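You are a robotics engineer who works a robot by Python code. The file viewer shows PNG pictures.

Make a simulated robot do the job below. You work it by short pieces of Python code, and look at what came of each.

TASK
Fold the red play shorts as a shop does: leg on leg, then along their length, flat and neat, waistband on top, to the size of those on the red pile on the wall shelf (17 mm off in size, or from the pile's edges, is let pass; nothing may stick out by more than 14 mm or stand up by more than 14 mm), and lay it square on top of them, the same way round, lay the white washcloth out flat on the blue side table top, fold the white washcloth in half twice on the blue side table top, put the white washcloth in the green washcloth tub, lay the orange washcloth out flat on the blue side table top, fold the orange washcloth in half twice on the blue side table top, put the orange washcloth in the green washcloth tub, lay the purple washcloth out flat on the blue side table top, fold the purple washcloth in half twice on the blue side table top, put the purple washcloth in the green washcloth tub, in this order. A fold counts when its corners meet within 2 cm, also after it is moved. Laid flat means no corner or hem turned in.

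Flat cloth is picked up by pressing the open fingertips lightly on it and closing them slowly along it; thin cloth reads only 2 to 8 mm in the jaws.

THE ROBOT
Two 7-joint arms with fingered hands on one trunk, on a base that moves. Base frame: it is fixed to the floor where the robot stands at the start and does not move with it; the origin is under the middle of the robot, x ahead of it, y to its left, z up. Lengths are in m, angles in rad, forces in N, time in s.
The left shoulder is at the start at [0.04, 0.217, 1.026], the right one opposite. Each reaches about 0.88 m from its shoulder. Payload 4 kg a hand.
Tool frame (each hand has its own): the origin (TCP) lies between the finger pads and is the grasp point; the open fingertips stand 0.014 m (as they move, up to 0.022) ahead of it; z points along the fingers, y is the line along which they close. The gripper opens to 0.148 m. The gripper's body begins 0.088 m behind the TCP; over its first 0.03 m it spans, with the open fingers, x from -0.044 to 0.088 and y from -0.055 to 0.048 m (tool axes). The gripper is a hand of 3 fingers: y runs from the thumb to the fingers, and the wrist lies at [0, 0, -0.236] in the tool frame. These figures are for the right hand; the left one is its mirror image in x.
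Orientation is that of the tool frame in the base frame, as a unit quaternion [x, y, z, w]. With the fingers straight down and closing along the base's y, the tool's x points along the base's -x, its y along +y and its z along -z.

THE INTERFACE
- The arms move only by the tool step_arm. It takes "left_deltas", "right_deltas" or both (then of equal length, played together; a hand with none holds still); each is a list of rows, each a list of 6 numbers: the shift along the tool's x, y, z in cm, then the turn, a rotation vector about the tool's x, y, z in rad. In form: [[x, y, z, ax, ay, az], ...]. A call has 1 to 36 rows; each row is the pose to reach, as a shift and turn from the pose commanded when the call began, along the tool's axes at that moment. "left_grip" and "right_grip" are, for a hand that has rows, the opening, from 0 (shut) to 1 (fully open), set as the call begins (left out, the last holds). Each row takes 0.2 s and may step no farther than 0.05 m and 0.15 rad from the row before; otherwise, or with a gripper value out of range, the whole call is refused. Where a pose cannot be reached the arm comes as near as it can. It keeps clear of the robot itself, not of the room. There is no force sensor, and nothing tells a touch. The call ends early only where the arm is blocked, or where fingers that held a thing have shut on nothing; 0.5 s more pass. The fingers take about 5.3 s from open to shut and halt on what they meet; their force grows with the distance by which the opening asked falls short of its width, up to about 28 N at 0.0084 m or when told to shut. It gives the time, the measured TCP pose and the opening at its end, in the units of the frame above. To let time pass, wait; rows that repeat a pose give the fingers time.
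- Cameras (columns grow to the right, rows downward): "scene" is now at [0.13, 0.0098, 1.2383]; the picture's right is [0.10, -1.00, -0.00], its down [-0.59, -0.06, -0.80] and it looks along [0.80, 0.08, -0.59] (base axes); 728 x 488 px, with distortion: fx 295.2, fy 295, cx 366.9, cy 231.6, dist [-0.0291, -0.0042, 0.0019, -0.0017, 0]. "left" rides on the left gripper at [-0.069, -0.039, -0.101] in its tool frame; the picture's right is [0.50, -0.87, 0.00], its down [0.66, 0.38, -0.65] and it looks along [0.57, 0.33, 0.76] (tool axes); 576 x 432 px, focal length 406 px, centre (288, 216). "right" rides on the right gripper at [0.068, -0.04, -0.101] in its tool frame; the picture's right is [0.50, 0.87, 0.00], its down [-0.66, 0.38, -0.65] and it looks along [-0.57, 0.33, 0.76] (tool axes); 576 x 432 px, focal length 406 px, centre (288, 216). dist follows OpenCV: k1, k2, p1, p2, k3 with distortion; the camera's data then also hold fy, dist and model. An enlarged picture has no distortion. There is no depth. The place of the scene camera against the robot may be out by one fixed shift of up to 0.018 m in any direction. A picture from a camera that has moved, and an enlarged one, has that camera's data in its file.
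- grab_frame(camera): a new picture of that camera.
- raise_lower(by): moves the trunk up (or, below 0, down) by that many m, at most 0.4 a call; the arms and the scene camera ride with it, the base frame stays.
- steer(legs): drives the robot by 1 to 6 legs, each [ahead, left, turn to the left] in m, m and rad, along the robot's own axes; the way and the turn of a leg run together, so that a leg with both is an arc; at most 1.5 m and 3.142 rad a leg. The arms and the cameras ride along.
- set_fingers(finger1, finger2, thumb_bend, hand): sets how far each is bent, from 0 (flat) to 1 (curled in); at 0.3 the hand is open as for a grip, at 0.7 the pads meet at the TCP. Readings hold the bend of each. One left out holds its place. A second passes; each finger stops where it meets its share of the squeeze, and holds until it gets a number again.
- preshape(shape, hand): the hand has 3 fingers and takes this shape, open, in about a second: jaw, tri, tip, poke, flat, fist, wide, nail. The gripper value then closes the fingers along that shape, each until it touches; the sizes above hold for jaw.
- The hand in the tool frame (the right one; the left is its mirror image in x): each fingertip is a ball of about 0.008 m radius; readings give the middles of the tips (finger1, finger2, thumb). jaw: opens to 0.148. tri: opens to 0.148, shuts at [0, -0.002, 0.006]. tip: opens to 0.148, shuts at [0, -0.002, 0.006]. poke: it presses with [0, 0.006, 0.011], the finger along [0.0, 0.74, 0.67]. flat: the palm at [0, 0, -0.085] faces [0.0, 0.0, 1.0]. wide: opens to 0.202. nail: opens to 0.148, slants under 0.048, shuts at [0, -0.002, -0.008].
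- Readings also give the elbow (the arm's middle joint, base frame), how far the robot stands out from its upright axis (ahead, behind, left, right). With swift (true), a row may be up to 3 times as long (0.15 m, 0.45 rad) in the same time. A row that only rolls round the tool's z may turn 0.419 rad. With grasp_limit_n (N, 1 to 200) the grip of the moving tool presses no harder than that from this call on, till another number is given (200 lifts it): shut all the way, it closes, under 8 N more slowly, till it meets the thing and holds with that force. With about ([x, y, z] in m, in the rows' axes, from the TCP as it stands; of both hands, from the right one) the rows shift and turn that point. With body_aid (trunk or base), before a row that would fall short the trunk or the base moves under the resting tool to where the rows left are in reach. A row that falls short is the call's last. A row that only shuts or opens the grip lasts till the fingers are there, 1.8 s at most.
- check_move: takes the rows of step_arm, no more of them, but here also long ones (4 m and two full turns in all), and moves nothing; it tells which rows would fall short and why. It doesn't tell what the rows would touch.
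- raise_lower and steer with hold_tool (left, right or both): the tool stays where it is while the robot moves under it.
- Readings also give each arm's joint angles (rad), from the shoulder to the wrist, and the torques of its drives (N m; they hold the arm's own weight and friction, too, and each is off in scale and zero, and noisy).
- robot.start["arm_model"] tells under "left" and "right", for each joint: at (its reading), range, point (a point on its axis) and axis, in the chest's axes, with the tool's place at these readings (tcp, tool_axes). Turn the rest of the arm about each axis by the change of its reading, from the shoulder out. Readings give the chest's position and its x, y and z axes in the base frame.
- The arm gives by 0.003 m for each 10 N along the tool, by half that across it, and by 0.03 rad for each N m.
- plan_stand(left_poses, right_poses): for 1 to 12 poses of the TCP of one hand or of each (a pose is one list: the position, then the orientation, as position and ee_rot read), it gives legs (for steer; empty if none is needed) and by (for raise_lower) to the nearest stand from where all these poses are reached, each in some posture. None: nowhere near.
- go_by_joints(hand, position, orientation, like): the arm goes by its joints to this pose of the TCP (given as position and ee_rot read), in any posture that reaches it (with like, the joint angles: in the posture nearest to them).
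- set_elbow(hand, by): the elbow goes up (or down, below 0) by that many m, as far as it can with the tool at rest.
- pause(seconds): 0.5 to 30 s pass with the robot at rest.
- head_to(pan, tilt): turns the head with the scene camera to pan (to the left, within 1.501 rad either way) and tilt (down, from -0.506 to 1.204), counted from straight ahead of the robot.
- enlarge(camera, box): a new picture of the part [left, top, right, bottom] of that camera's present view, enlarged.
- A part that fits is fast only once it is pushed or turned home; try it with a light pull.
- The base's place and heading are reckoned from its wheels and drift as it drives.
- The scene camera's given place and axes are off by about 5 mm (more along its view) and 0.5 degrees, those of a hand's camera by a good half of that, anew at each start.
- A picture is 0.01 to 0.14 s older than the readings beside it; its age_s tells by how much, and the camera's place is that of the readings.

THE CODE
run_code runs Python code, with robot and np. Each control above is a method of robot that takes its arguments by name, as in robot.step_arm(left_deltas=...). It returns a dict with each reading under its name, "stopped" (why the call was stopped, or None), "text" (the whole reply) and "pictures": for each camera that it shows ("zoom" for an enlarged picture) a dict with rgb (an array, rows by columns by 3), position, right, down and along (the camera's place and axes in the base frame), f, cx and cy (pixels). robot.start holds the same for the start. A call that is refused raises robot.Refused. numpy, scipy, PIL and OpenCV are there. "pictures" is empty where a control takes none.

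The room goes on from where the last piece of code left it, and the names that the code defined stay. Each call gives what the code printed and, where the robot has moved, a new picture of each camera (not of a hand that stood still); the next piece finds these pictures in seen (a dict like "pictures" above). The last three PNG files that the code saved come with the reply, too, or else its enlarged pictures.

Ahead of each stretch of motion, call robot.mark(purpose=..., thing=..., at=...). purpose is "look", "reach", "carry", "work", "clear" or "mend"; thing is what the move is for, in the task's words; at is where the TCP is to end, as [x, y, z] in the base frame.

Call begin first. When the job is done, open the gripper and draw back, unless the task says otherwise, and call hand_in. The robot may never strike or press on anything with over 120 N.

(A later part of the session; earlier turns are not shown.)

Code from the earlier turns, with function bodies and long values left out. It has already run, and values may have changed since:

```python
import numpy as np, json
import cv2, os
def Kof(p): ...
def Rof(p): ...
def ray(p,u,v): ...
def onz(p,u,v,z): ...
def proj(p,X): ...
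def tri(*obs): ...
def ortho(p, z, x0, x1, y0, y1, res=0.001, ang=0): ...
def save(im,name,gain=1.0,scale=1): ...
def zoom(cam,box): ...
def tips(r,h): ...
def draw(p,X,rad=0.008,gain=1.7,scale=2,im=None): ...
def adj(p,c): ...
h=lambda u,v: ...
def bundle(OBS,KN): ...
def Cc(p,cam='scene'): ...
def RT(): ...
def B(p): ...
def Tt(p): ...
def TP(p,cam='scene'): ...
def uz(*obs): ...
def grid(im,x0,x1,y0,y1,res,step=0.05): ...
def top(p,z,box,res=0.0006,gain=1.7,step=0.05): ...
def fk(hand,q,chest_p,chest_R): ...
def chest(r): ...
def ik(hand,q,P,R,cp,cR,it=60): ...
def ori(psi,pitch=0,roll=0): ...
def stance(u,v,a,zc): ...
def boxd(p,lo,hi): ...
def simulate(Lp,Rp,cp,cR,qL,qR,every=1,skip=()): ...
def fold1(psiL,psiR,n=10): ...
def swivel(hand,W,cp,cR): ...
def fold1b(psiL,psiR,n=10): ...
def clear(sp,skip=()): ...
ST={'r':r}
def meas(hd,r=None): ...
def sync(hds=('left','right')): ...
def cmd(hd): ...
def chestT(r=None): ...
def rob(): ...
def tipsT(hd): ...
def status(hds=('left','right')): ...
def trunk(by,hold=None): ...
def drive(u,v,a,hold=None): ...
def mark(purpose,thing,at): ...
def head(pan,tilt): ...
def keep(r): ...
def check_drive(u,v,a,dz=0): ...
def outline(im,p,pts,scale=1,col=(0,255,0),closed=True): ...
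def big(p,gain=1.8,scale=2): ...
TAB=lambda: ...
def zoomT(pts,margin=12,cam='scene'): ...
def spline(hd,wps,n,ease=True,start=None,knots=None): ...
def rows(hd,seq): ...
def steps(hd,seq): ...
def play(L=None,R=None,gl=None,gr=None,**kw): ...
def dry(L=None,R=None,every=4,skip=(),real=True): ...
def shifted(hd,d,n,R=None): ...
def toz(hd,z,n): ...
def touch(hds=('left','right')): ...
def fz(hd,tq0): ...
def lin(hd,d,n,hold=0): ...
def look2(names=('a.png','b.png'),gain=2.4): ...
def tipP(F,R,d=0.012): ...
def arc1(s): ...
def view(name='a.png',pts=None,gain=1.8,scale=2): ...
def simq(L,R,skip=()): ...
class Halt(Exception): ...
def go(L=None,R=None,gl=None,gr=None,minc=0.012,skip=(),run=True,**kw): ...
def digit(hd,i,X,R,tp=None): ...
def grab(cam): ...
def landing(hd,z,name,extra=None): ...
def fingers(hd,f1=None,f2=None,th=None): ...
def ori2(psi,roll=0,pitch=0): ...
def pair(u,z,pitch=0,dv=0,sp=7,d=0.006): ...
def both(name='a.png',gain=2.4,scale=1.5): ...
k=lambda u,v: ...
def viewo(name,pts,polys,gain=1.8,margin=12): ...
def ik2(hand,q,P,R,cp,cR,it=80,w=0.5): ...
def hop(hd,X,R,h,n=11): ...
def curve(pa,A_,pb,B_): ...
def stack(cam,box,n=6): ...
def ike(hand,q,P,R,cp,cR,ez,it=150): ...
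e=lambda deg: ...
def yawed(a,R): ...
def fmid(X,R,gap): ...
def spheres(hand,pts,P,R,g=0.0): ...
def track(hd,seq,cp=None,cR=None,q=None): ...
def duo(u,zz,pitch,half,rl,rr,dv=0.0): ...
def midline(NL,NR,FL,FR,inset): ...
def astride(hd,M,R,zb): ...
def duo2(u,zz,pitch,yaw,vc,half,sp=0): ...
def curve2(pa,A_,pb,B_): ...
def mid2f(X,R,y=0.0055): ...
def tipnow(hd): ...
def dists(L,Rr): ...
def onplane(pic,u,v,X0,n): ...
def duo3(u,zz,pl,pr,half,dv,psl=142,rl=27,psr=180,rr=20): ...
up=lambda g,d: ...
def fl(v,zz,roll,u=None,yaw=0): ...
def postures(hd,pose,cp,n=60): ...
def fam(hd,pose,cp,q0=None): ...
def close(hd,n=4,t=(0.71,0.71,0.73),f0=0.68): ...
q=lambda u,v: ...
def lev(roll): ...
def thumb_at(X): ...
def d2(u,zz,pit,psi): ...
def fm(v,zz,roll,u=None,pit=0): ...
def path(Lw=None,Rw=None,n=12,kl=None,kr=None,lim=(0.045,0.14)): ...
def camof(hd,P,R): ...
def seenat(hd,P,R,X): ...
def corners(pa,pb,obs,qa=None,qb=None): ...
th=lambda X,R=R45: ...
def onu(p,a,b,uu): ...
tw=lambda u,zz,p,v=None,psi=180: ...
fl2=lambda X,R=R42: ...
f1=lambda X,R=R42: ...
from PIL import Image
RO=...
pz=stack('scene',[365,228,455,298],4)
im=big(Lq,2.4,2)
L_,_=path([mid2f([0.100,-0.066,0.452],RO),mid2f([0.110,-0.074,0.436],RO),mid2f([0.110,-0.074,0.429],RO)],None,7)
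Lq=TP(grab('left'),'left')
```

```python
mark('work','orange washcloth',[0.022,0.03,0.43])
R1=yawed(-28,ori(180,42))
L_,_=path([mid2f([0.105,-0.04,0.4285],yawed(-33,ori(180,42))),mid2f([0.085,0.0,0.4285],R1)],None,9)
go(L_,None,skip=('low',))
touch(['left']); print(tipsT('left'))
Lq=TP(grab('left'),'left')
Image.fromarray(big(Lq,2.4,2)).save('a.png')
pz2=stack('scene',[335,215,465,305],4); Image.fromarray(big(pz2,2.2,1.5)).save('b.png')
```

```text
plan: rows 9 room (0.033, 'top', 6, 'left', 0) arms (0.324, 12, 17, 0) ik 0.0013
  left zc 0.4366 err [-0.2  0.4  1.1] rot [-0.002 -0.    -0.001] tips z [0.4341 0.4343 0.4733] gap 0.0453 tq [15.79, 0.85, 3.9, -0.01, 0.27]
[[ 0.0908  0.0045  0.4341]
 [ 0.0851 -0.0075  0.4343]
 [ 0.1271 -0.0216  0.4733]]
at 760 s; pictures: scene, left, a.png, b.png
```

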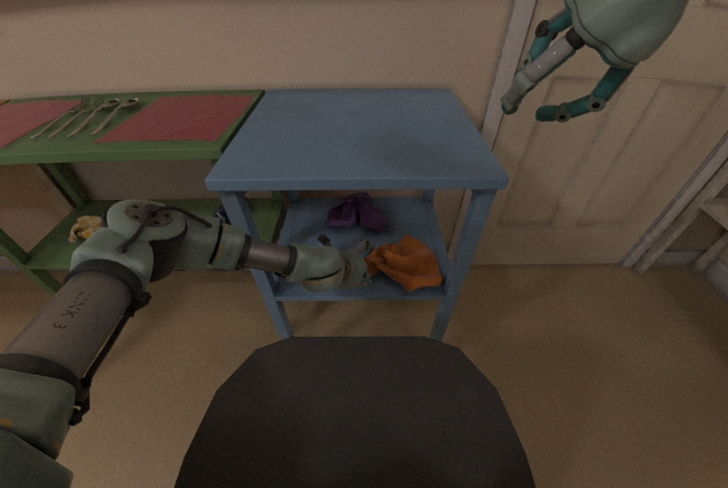

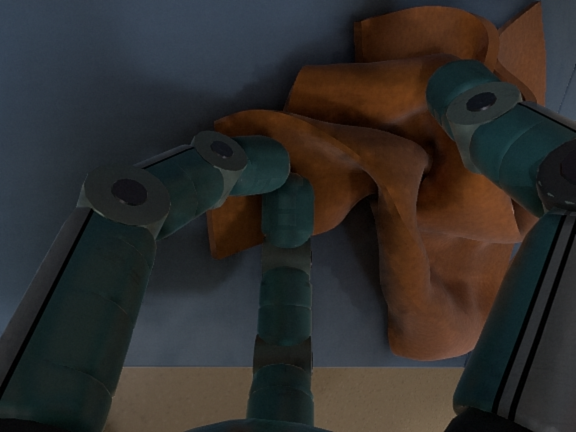

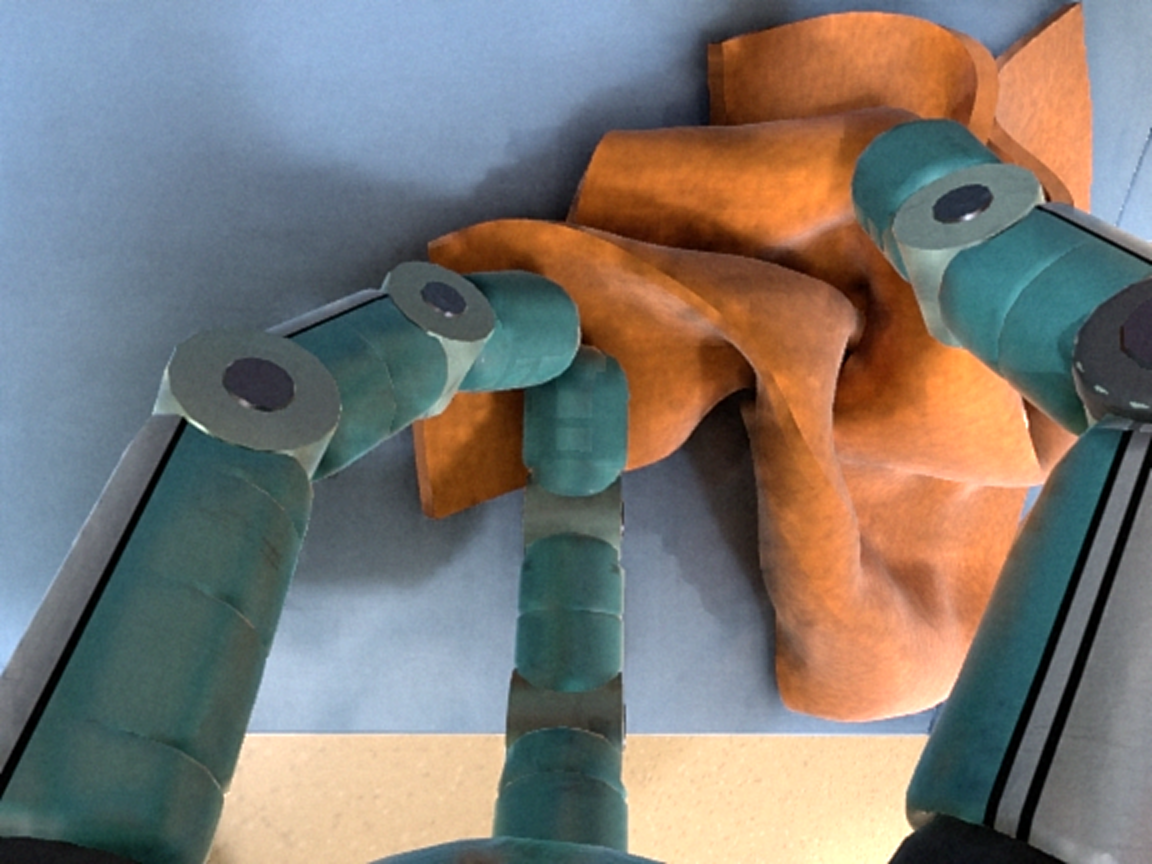

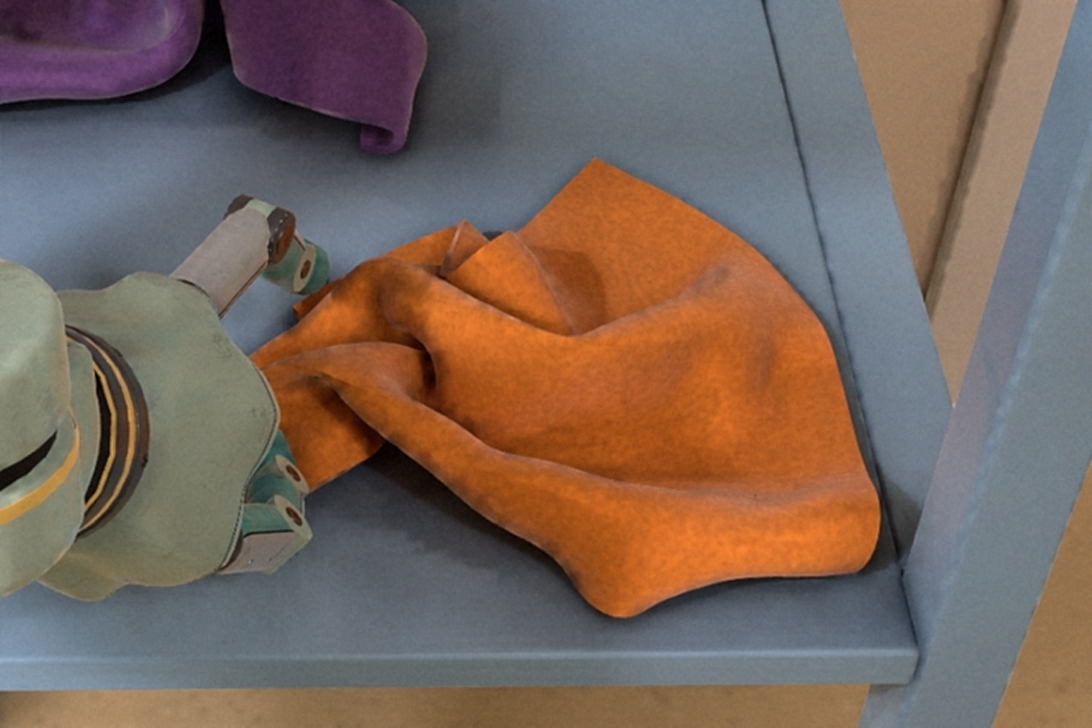

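```python
C=onz(Lq,*h(432,517),0.425); A_=onz(Lq,*h(418,425),0.425); B_=onz(Lq,*h(525,485),0.425)
print(C,A_,B_,np.degrees(np.arctan2(*(A_-C)[[1,0]])),np.degrees(np.arctan2(*(B_-C)[[1,0]])))
R2=yawed(-14,ori(180,42))
L_,_=path([mid2f([0.055,0.028,0.4285],yawed(-21,ori(180,42))),mid2f([0.023,0.042,0.4285],R2)],None,8)
go(L_,None,skip=('low',))
touch(['left']); print(tipsT('left'))
Lq=TP(grab('left'),'left')
Image.fromarray(big(Lq,2.4,2)).save('a.png')
pz2=stack('scene',[315,225,465,320],4); Image.fromarray(big(pz2,2.2,1.5)).save('b.png')
```

```text
[0.0571 0.0057 0.425 ] [0.0715 0.014  0.425 ] [ 0.0664 -0.0106  0.425 ] 29.693718658845608 -60.352910682474246
plan: rows 8 room (0.047, 'legL', 18, 'left', 6) arms (0.349, 8, 17, 7) ik 0.0853
Traceback (most recent call last):
  File "code312", line 5, in <module>
    go(L_,None,skip=('low',))
    ~~^^^^^^^^^^^^^^^^^^^^^^^
  File "code35", line 24, in go
    if 'fall short' in t: raise Halt('\n'.join(l for l in t.split('\n') if 'short' in l))
                          ^^^^^^^^^^^^^^^^^^^^^^^^^^^^^^^^^^^^^^^^^^^^^^^^^^^^^^^^^^^^^^^
Halt: left hand would fall short: row 2, 3, 4, 5, 6, 7, 8 (row 2: joint 5 at its end (1 is at the shoulder); short by 0.008 m and 0.017 rad; another posture of the arm reaches the last pose; with body_aid the robot looks for a place from which the rows are in reach)
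at 760 s; pictures: scene
```

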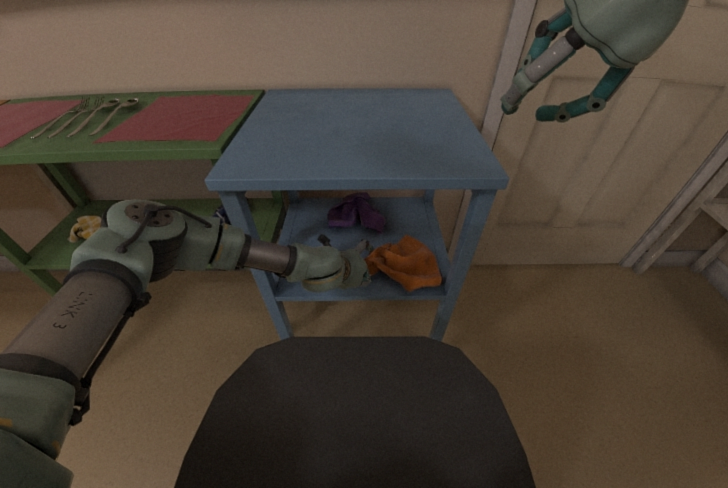

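```python
status(['left'])
print([ (j['range']) for j in robot.start['arm_model']['left']['joints']] if 'joints' in robot.start['arm_model']['left'] else robot.start['arm_model']['left'].keys())
def feas(L=None,R=None):
    n=max(len(L or []),len(R or [])); idx=np.unique(np.linspace(0,n-1,min(n,36)).round().astype(int))
    t=robot.check_move(**{hd+'_deltas':rows(hd,[s[min(i,len(s)-1)] for i in idx]) for hd,s in(('left',L),('right',R)) if s})['text']
    return 'ok' if 'fall short' not in t else [l[:150] for l in t.split('\n') if 'short' in l]
for yw in (-28,-20,-14,0):
  for pit in (42,35,28):
    R2=yawed(yw,ori(180,pit))
    L_,_=path([mid2f([0.055,0.02,0.4285],yawed((yw-28)/2,ori(180,(pit+42)/2))),mid2f([0.020,0.03,0.4285],R2)],None,8)
    print(yw,pit,feas(L_),simq(L_,None,('low',))[0::2])
```

```text
left tcp [0.0849 0.0004 0.4377] err mm [-0.2  0.4  1.1] rot 0.002 gap 0.0453 bend [0.71, 0.71, 0.44] 
   q [1.429, 0.281, -2.119, 1.538, -2.852, 0.787, 1.309] elb [-0.139  0.291  0.773] (0.049, 'top', 6)
t 760.2 chest z 0.8377 robot [-0.5335 -0.0033 -0.002 ] stopped None
dict_keys(['at', 'range', 'point', 'axis', 'slides', 'tcp', 'tool_axes'])
-28 42 ['left hand would fall short: row 2, 3, 4, 5, 6, 7, 8 (row 2: joint 5 at its end (1 is at the shoulder); short by 0.005 m and 0.0 rad; another posture o'] ((0.052, 'top', 6, 'left', 0), np.float64(0.0857))
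-28 35 ok ((0.05, 'top', 6, 'left', 0), np.float64(0.0013))
-28 28 ok ((0.046, 'top', 6, 'left', 2), np.float64(0.0002))
-20 42 ['left hand would fall short: row 2, 3, 4, 5, 6, 7, 8 (row 2: joint 5 at its end (1 is at the shoulder); short by 0.007 m and 0.017 rad; another posture'] ((0.052, 'top', 6, 'left', 0), np.float64(0.105))
-20 35 ok ((0.05, 'top', 6, 'left', 0), np.float64(0.0041))
-20 28 ok ((0.046, 'top', 6, 'left', 3), np.float64(0.0001))
-14 42 ['left hand would fall short: row 2, 3, 4, 5, 6, 7, 8 (row 2: joint 5 at its end (1 is at the shoulder); short by 0.008 m and 0.035 rad; another posture'] ((0.049, 'top', 6, 'left', 3), np.float64(0.0792))
-14 35 ok ((0.05, 'top', 6, 'left', 0), np.float64(0.0082))
-14 28 ok ((0.047, 'top', 6, 'left', 2), np.float64(0.0001))
0 42 ['left hand would fall short: row 2, 3, 4, 5, 6, 7, 8 (row 2: joint 5 at its end (1 is at the shoulder); short by 0.009 m and 0.07 rad; another posture '] ((0.045, 'top', 6, 'left', 2), np.float64(0.0468))
0 35 ['left hand would fall short: row 3 (row 3: joint 5 at its end (1 is at the shoulder); short by 0.01 m and 0.07 rad; another posture of the arm reaches '] ((0.046, 'top', 6, 'left', 3), np.float64(0.0114))
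0 28 ok ((0.048, 'top', 6, 'left', 2), np.float64(0.0002))
at 760 s; pictures: scene
```

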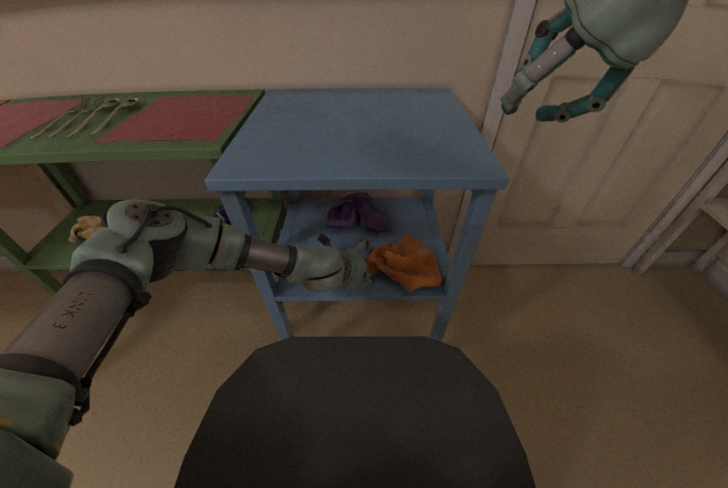

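```python
print(robot.start['arm_model']['left']['range'])
def seqs(hd,wl,start=None):
    out=[]; s=start
    for wps,n in wl:
        x=spline(hd,wps,n,start=s); out+=x; s=x[-1]
    return out
for yw,rl in ((-15,0),(-15,-10),(-15,10),(-28,0)):
  for pit in (30,35,40,45):
    R2=yawed(-15,ori(180,30)); R3=yawed(yw,ori2(180,rl,pit))
    S=seqs('left',[([mid2f([0.055,0.02,0.4285],yawed(-21,ori(180,35))),mid2f([0.020,0.03,0.4285],R2)],8),
       ([mid2f([0.012,0.03,0.447],R2),mid2f([-0.03,0.035,0.44],R3),mid2f([-0.03,0.035,0.405],R3),mid2f([0.0,0.03,0.402],R3),mid2f([0.0,0.03,0.428],R3)],14),
       ([([-0.075,0.06,0.66],ori2(180,0,28))],10)])
    print(yw,rl,pit,feas(S),simq(S,None,('low',))[0::2])
```

```text
[[-1.15192, 2.96706], [-0.40143, 2.56563], [-2.56563, 2.56563], [0.03491, 2.51327], [-2.86234, 2.86234], [-2.86234, 2.86234], [-3.00197, 3.00197]]
-15 0 30 ok ((0.047, 'top', 6, 'left', 2), np.float64(0.0029))
-15 0 35 ['left hand would fall short: row 14, 15, 16, 17, 18, 19, 20, 21, 22, 23 (row 14: joint 3, 5 at its end (1 is at the shoulder); short by 0.009 m and 0.0'] ((0.047, 'top', 6, 'left', 2), np.float64(0.0581))
-15 0 40 ['left hand would fall short: row 13, 14, 15, 16, 17, 18, 19, 20, 21, 22, 23, 24, 25 (row 13: joint 5 at its end (1 is at the shoulder); short by 0.016 '] ((0.047, 'top', 6, 'left', 2), np.float64(0.1024))
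-15 0 45 ['left hand would fall short: row 13, 14, 15, 16, 17, 18, 19, 20, 21, 22, 23, 24, 25, 26 (row 13: joint 5 at its end (1 is at the shoulder); short by 0.'] ((0.047, 'top', 6, 'left', 2), np.float64(0.1374))
-15 -10 30 ok ((0.046, 'legL', 18, 'left', 17), np.float64(0.0002))
-15 -10 35 ['left hand would fall short: row 13, 14, 15, 16, 17, 18, 19, 20, 21, 22, 23 (row 13: joint 5 at its end (1 is at the shoulder); short by 0.005 m and 0.'] ((0.045, 'legL', 18, 'left', 18), np.float64(0.0654))
-15 -10 40 ['left hand would fall short: row 13, 14, 15, 16, 17, 18, 19, 20, 21, 22, 23, 24, 25 (row 13: joint 5 at its end (1 is at the shoulder); short by 0.013 '] ((0.045, 'legL', 18, 'left', 18), np.float64(0.1573))
-15 -10 45 ['left hand would fall short: row 12, 13, 14, 15, 16, 17, 18, 19, 20, 21, 22, 23, 24, 25, 26 (row 12: joint 5 at its end (1 is at the shoulder); short b'] ((0.045, 'legL', 18, 'left', 19), np.float64(0.2057))
-15 10 30 ok ((0.047, 'top', 6, 'left', 2), np.float64(0.0001))
-15 10 35 ok ((0.047, 'top', 6, 'left', 2), np.float64(0.0075))
-15 10 40 ['left hand would fall short: row 14, 15, 16, 17, 18, 19, 20, 21, 22 (row 14: joint 3, 5 at its end (1 is at the shoulder); short by 0.009 m and 0.052 r'] ((0.047, 'top', 6, 'left', 2), np.float64(0.0494))
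-15 10 45 ['left hand would fall short: row 13, 14, 15, 16, 17, 18, 19, 20, 21, 22, 23, 24 (row 13: joint 3, 5 at its end (1 is at the shoulder); short by 0.008 m'] ((0.047, 'top', 6, 'left', 2), np.float64(0.0856))
-28 0 30 ok ((0.047, 'top', 6, 'left', 2), np.float64(0.0001))
-28 0 35 ['left hand would fall short: row 14, 15, 16, 17, 18, 19, 20, 21, 22, 23 (row 14: joint 5 at its end (1 is at the shoulder); short by 0.01 m and 0.052 r'] ((0.047, 'top', 6, 'left', 2), np.float64(0.066))
-28 0 40 ['left hand would fall short: row 13, 14, 15, 16, 17, 18, 19, 20, 21, 22, 23, 24, 25 (row 13: joint 5 at its end (1 is at the shoulder); short by 0.011 '] ((0.047, 'top', 6, 'left', 2), np.float64(0.1548))
-28 0 45 ['left hand would fall short: row 13, 14, 15, 16, 17, 18, 19, 20, 21, 22, 23, 24, 25, 26 (row 13: joint 5 at its end (1 is at the shoulder); short by 0.'] ((0.047, 'top', 6, 'left', 2), np.float64(0.195))
at 760 s; pictures: scene
```

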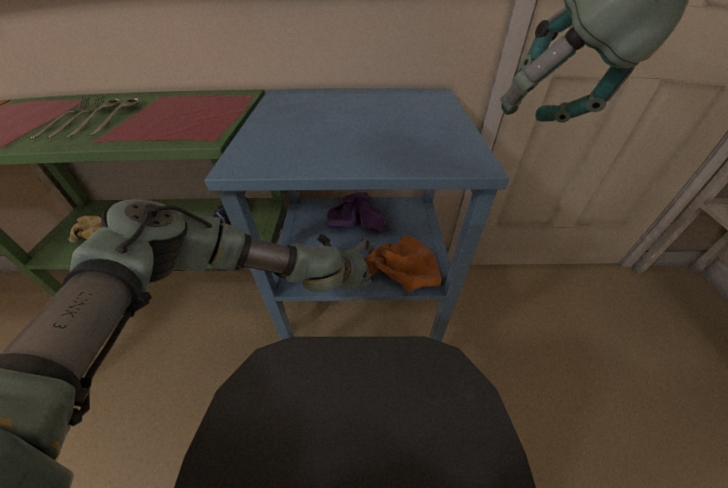

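```python
mark('work','orange washcloth',[0.014,0.03,0.43])
R2=yawed(-15,ori(180,30))
L_,_=path([mid2f([0.052,0.02,0.4285],yawed(-21,ori(180,35))),mid2f([0.013,0.03,0.4285],R2)],None,8)
go(L_,None,skip=('low',))
touch(['left']); print(tipsT('left'))
Lq=TP(grab('left'),'left')
Image.fromarray(big(Lq,2.4,2)).save('a.png')
pz2=stack('scene',[315,225,465,320],4); Image.fromarray(big(pz2,2.2,1.5)).save('b.png')
```

```text
plan: rows 8 room (0.048, 'top', 6, 'left', 1) arms (0.325, 12, 17, 7) ik 0.0001
  left zc 0.4364 err [1.3 0.6 1.2] rot [ 0.    -0.006  0.001] tips z [0.4334 0.4342 0.4628] gap 0.0447 tq [14.23, -0.9, 3.37, 0.87, 0.83]
[[0.0201 0.0358 0.4334]
 [0.0172 0.022  0.4342]
 [0.0682 0.0166 0.4628]]
at 762 s; pictures: scene, left, a.png, b.png
```

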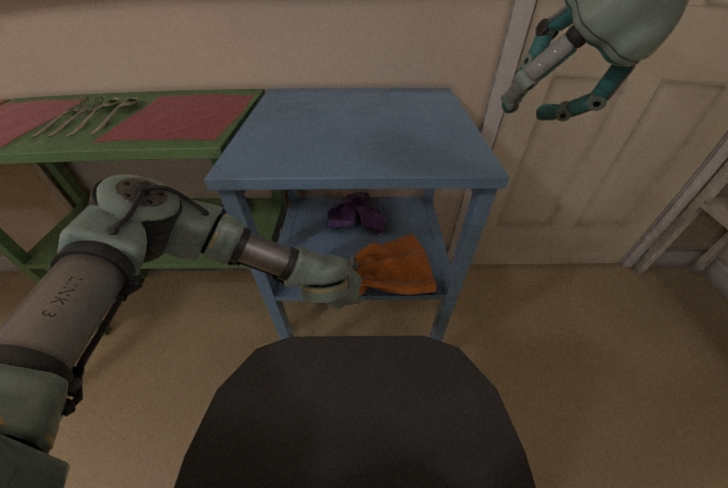

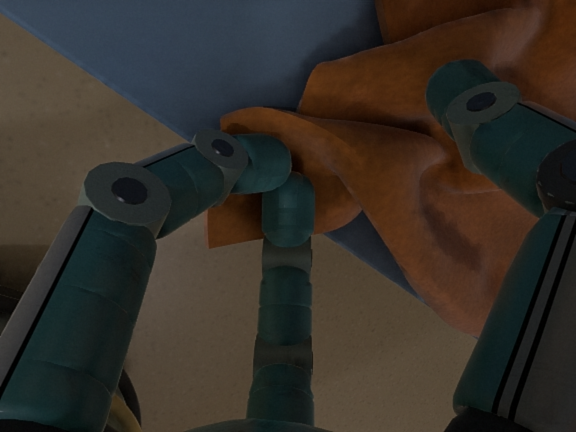

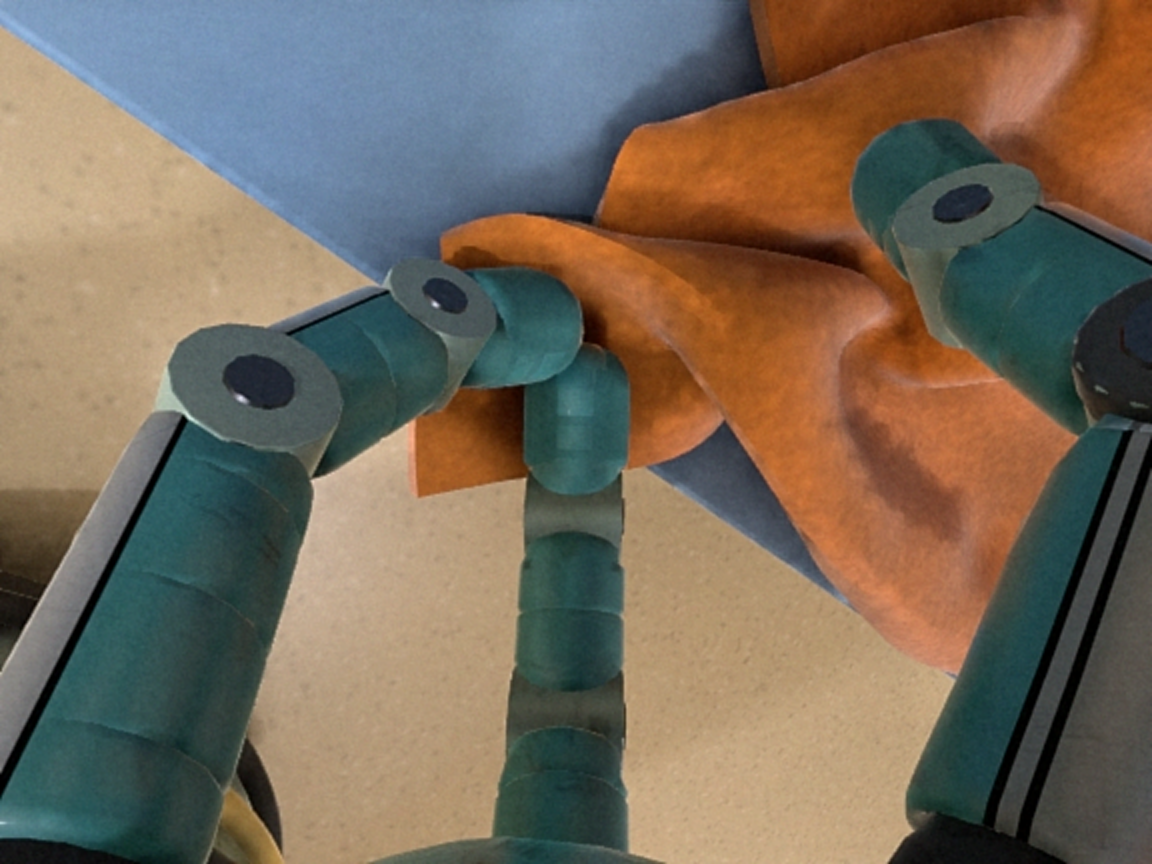

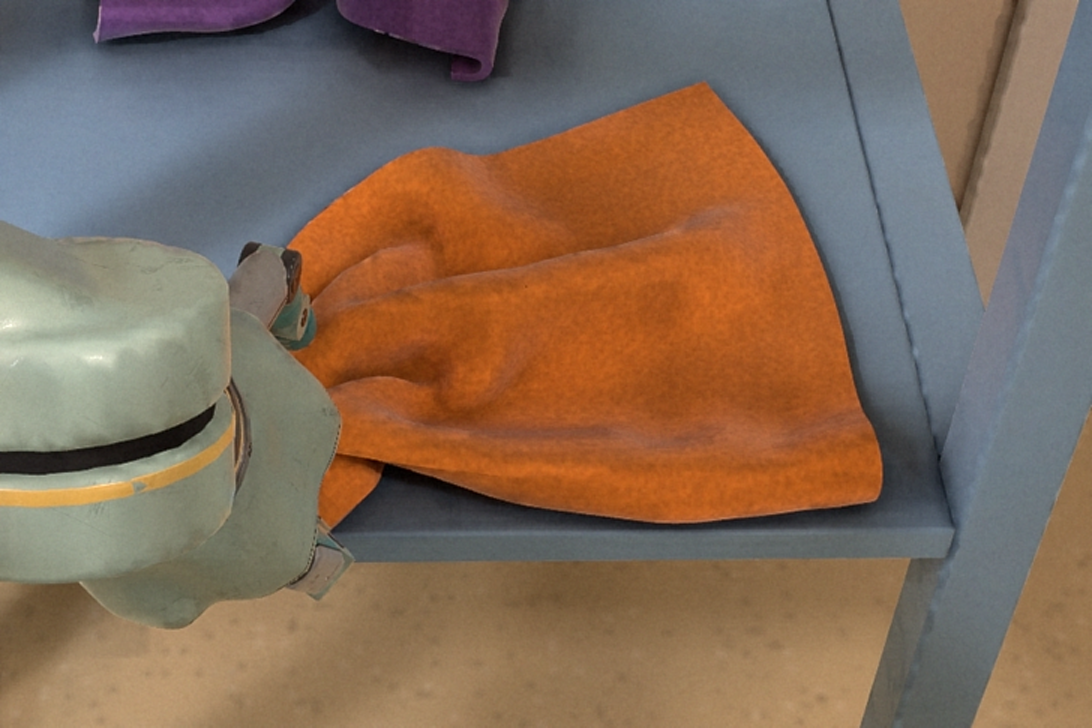

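```python
C=onz(Lq,*h(418,497),0.423); print('corner',C, onz(Lq,*h(520,478),0.424), onz(Lq,*h(414,425),0.424))
mark('reach','orange washcloth',[0.0,0.028,0.43])
fingers('left',0.70,0.70,0.32)
R3=yawed(-12,ori2(180,6,32))
L_,_=path([mid2f([0.008,0.031,0.445],R2),mid2f([-0.026,0.034,0.445],R3),mid2f([-0.036,0.034,0.42],R3),mid2f([-0.026,0.032,0.401],R3)],None,10)
go(L_,None,skip=('low',))
touch(['left']); print(tipsT('left'))
Lq2=TP(grab('left'),'left')
Image.fromarray(big(Lq2,2.4,2)).save('a.png')
```

```text
corner [-0.0143  0.0297  0.423 ] [-0.0017  0.0152  0.424 ] [-0.0033  0.039   0.424 ]
plan: rows 10 room (0.053, 'top', 6, 'left', 0) arms (0.309, 12, 17, 4) ik 0.0007
  left zc 0.4090 err [-1.4  1.5 -1.6] rot [-0.003  0.005  0.001] tips z [0.4009 0.3992 0.4464] gap 0.0711 tq [17.11, -0.18, 5.39, -0.26, -0.31]
[[-0.0251  0.0404  0.4009]
 [-0.0273  0.0267  0.3992]
 [ 0.044   0.0183  0.4464]]
at 766 s; pictures: scene, left, a.png
```

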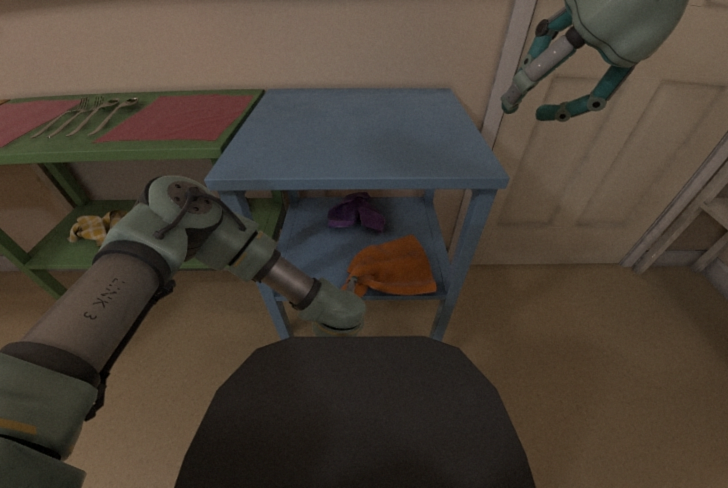

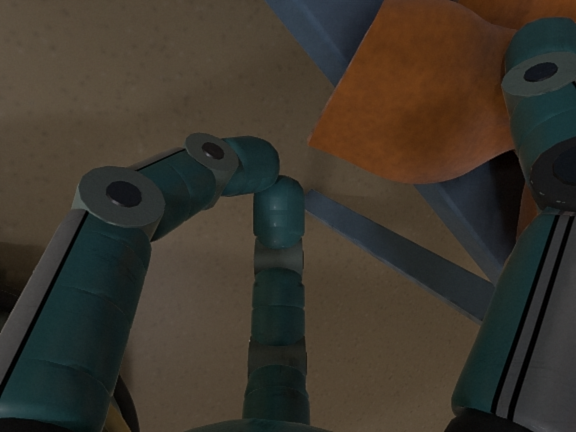

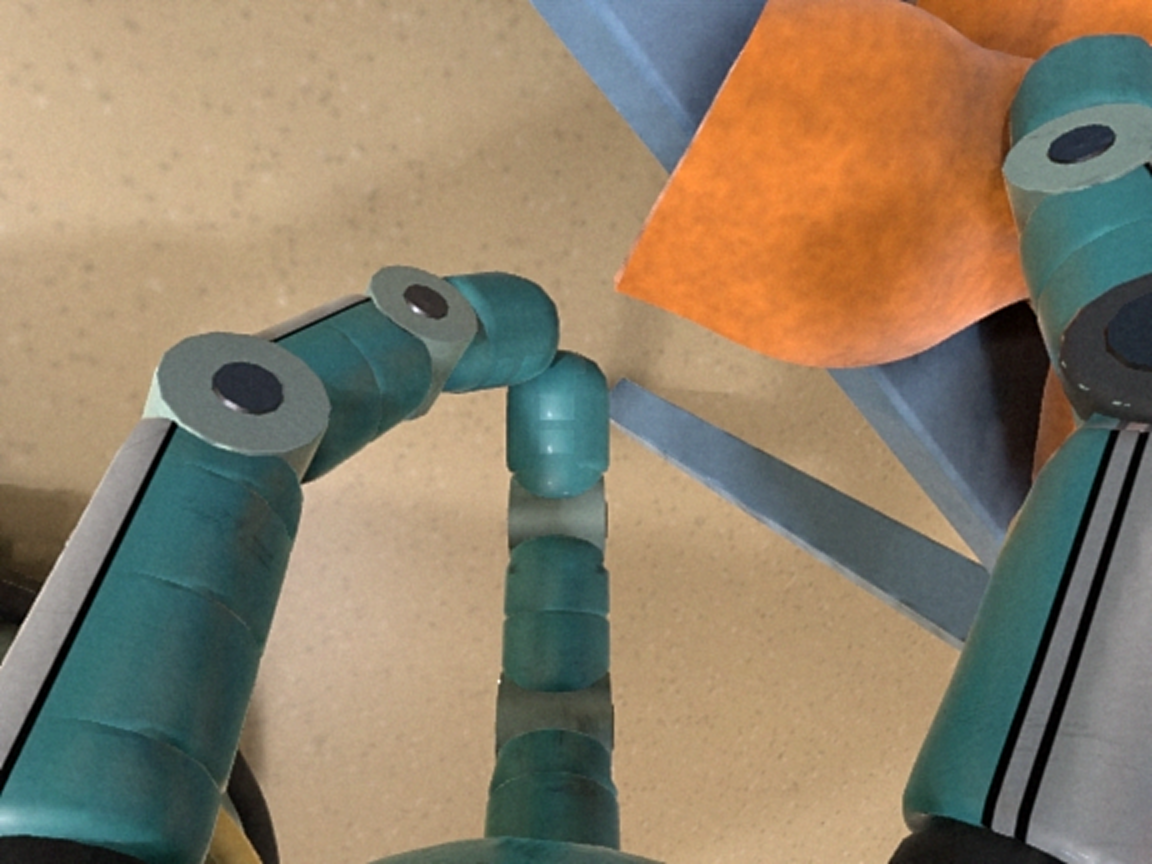

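```python
print(tri((Lq,*h(418,497)),(Lq2,*h(617,288))), onz(Lq2,*h(617,288),0.418), onz(Lq2,*h(690,140),0.42), onz(Lq2,*h(880,370),0.42))
L_,_=path([mid2f([-0.004,0.028,0.403],R3),mid2f([0.003,0.027,0.412],R3),mid2f([0.004,0.027,0.422],R3),mid2f([0.007,0.0265,0.4295],R3)],None,7)
go(L_,None,skip=('low',))
touch(['left']); print(tipsT('left'))
Lq2=TP(grab('left'),'left')
Image.fromarray(big(Lq2,2.4,2)).save('a.png')
```

```text
(array([-0.0119,  0.0407,  0.4317]), [0.0055, 0.0055]) [-0.0098  0.0401  0.418 ] [0.0118 0.0474 0.42  ] [ 0.0142 -0.0084  0.42  ]
plan: rows 7 room (0.05, 'top', 5, 'left', 4) arms (0.31, 12, 17, 6) ik 0.0002
  left zc 0.4375 err [-0.1  1.8 -0.7] rot [-0.003  0.003  0.001] tips z [0.4362 0.4286 0.476 ] gap 0.0625 tq [18.08, -0.86, 5.28, -0.76, -0.43]
[[0.0165 0.0338 0.4362]
 [0.0071 0.0215 0.4286]
 [0.0782 0.013  0.476 ]]
at 768 s; pictures: scene, left, a.png
```

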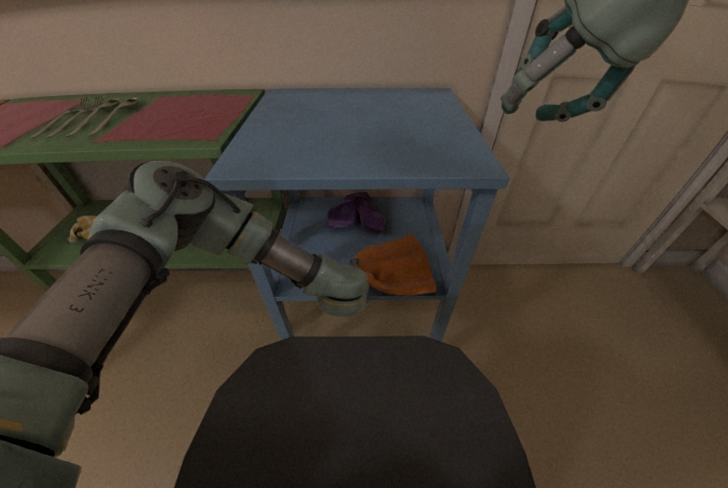

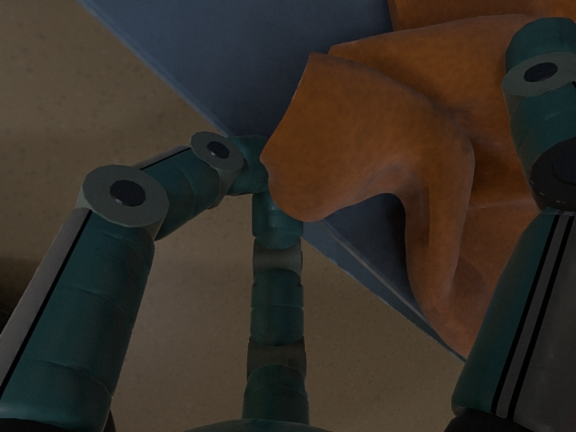

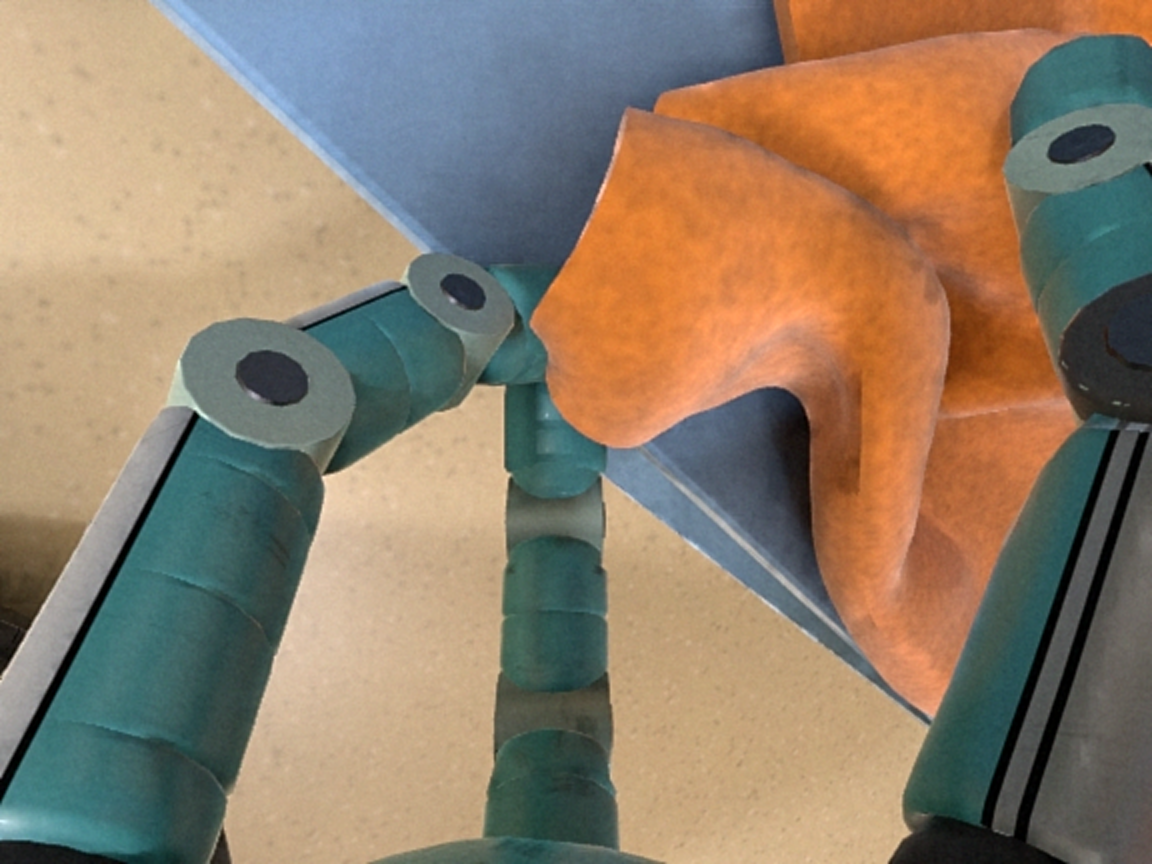

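```python
print(ST['r']['left_bend'])
fingers('left',0.70,0.70,0.73)
touch(['left']); print(tipsT('left'),ST['r']['left_bend'])
Lq2=TP(grab('left'),'left')
Image.fromarray(big(Lq2,2.4,2)).save('a.png')
```

```text
[0.72, 0.7, 0.33]
  left zc 0.4375 err [-0.3  1.5 -0.7] rot [-0.001  0.001 -0.   ] tips z [0.4281 0.4258 0.4362] gap 0.0055 tq [17.35, 0.0, 5.19, 0.07, -0.04]
[[0.0069 0.0359 0.4281]
 [0.0051 0.0218 0.4258]
 [0.0225 0.0249 0.4362]] [0.68, 0.69, 0.7]
at 770 s; pictures: scene, left, a.png
```

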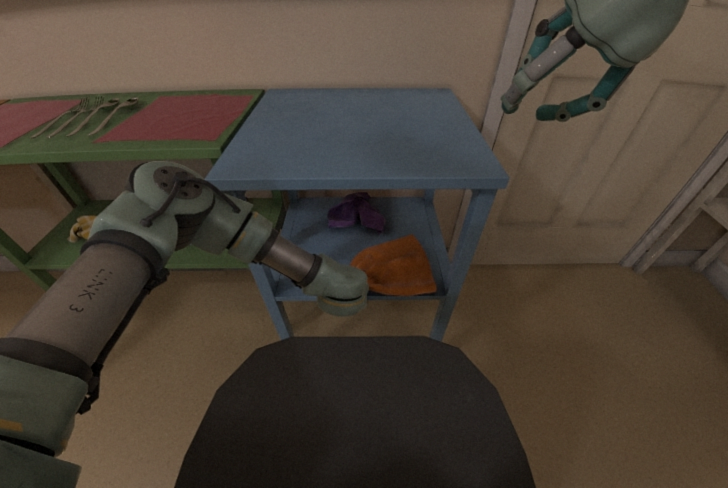

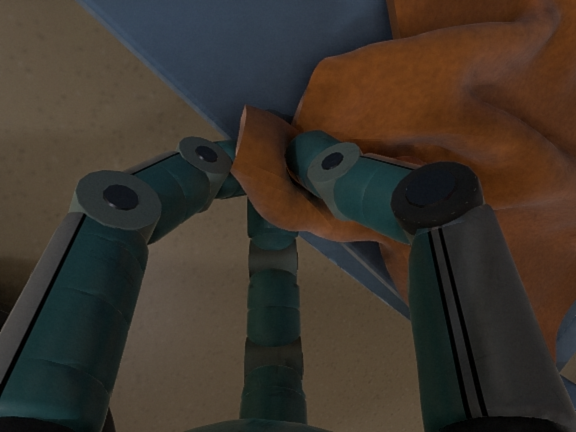

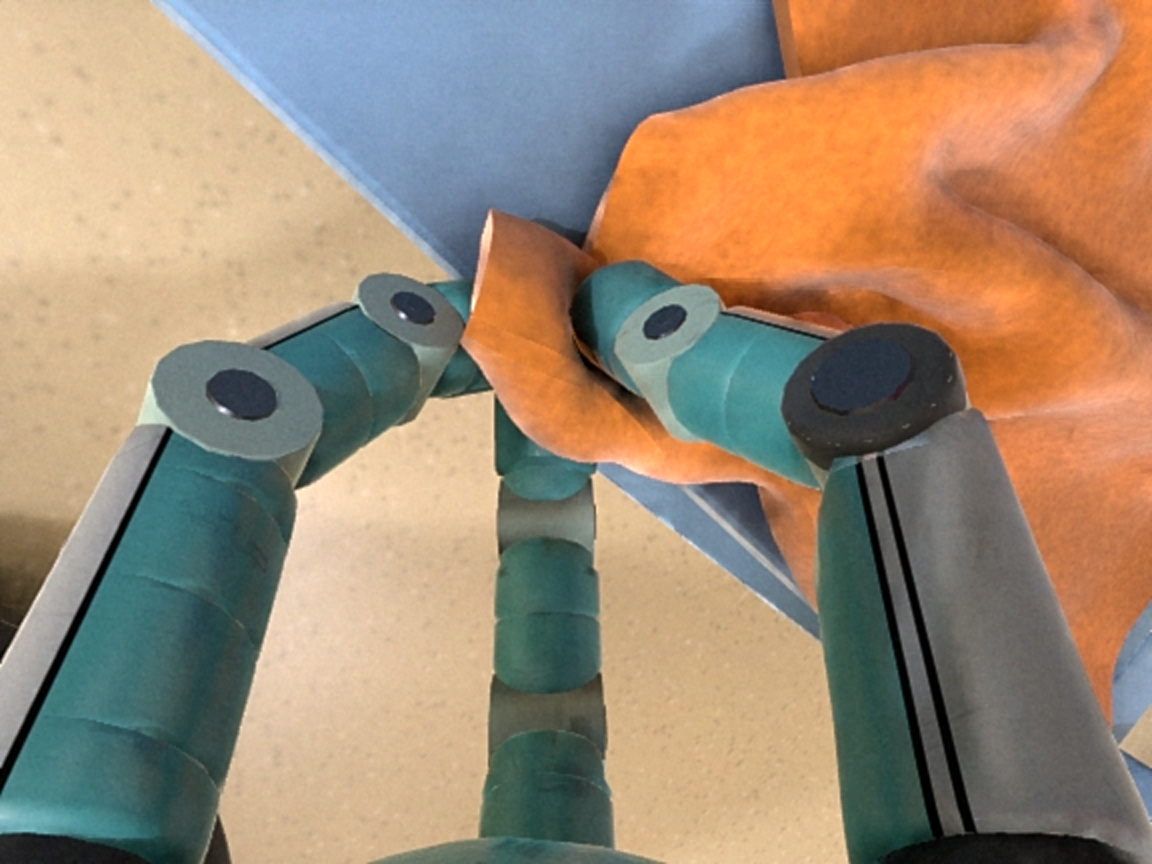

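```python
mark('carry','orange washcloth',[-0.10,0.09,0.975])
L_,_=path([([-0.005,0.025,0.48],yawed(-12,ori2(180,6,30))),([-0.045,0.03,0.57],ori2(180,3,27)),([-0.08,0.045,0.67],ori2(180,0,24)),([-0.10,0.07,0.82],ori2(180,-4,22)),([-0.11,0.09,0.975],ori2(180,-8,22))],None,20)
print(feas(L_),simq(L_,None,('low',)))
```

```text
ok ((0.051, 'top', 5, 'left', 0), (0.199, 12, 17, 7), np.float64(0.0001))
at 770 s; pictures: scene
```

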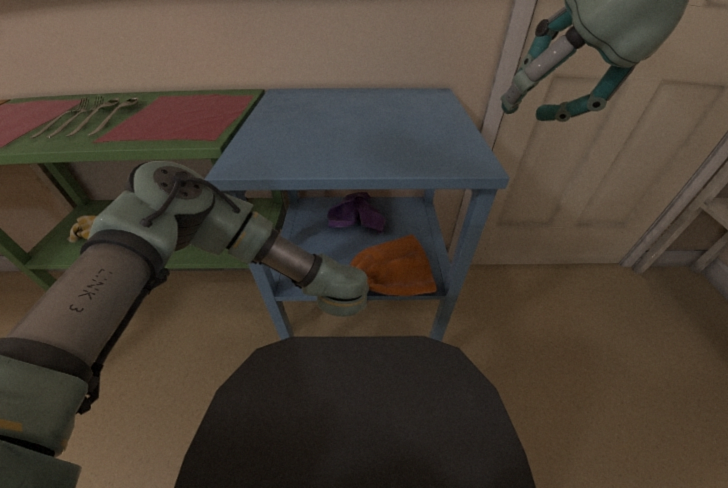

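```python
go(L_,None,skip=('low',))
status(['left'])
p=TP(grab('scene')); Image.fromarray(big(p,1.6,2)).save('a.png')
```

```text
plan: rows 20 room (0.051, 'top', 5, 'left', 0) arms (0.199, 12, 17, 7) ik 0.0001
left tcp [-0.1104  0.0917  0.9734] err mm [-0.4  1.7 -1.6] rot 0.009 gap 0.0051 bend [0.68, 0.68, 0.7] 
   q [2.566, 0.518, -1.733, 1.735, -1.552, 1.829, 0.618] elb [-0.307  0.37   1.114] (0.281, 'top', 15)
t 773.9 chest z 0.8372 robot [-0.5335 -0.0033 -0.002 ] stopped None
at 775 s; pictures: scene, left, a.png
```

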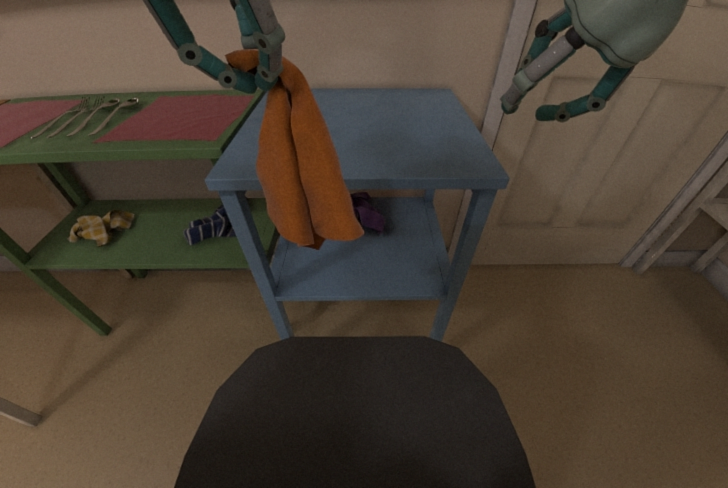

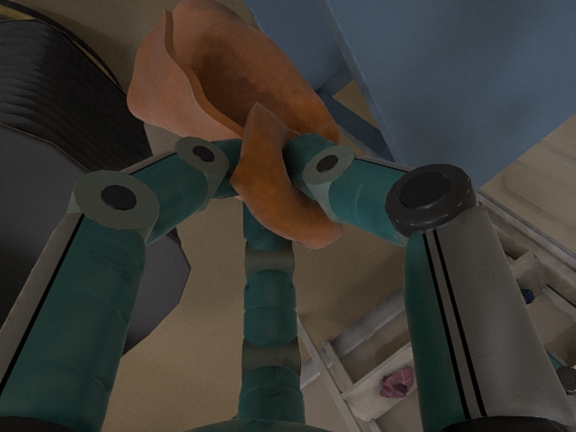

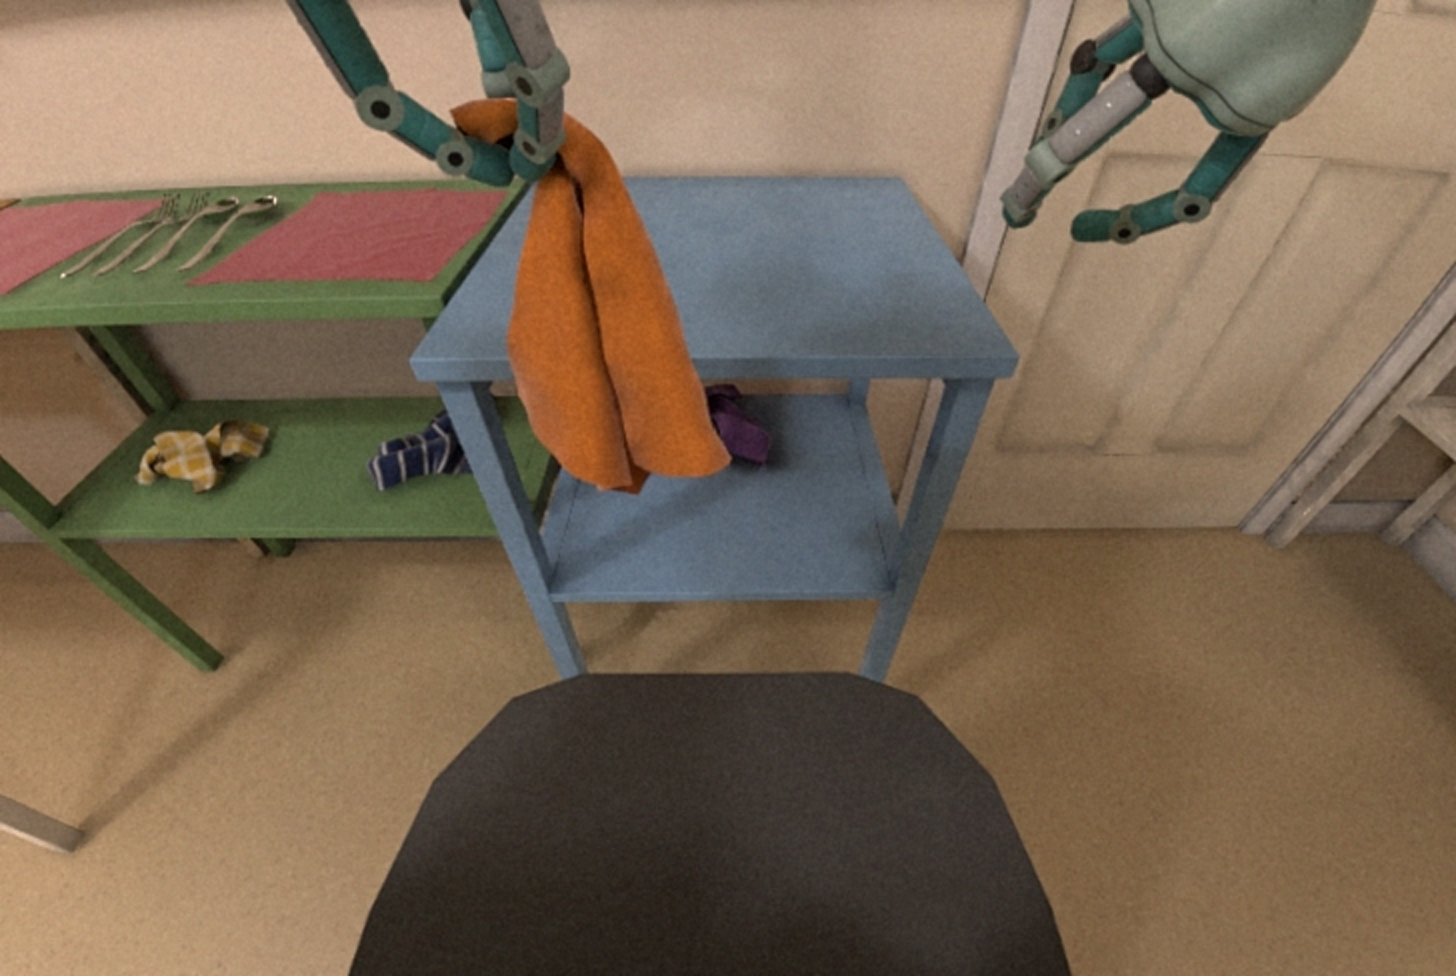

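```python
mark('carry','orange washcloth',[0.11,0.09,1.19])
trunk(0.20)
print(check_drive(-0.46,-0.003,0.0))
drive(-0.46,-0.003,0.0)
status()
p=TP(grab('scene')); Image.fromarray(big(p,1.6,2)).save('a.png')
```

```text
(0.202, 'shelf', 17, 'right', np.float64(1.0))
left tcp [-0.0402  0.0917  1.1746] err mm [0. 0. 0.] rot 0.000 gap 0.0051 bend [0.68, 0.68, 0.7] 
   q [2.573, 0.524, -1.737, 1.738, -1.543, 1.819, 0.625] elb [-0.238  0.372  1.315] (0.253, 'shelf', 17)
right tcp [ 0.0103 -0.2026  1.1324] err mm [0. 0. 0.] rot 0.000 gap 0.0374 bend [0.6, 0.6, 0.6] 
   q [2.494, 0.866, -1.806, 1.895, -1.655, 1.611, 0.501] elb [-0.261 -0.477  1.24 ] (0.205, 'shelf', 17)
arms 0.242 t 780.8 chest z 1.037 robot [-0.4572  0.001  -0.007 ] stopped None
at 782 s; pictures: scene, right, left, a.png
```

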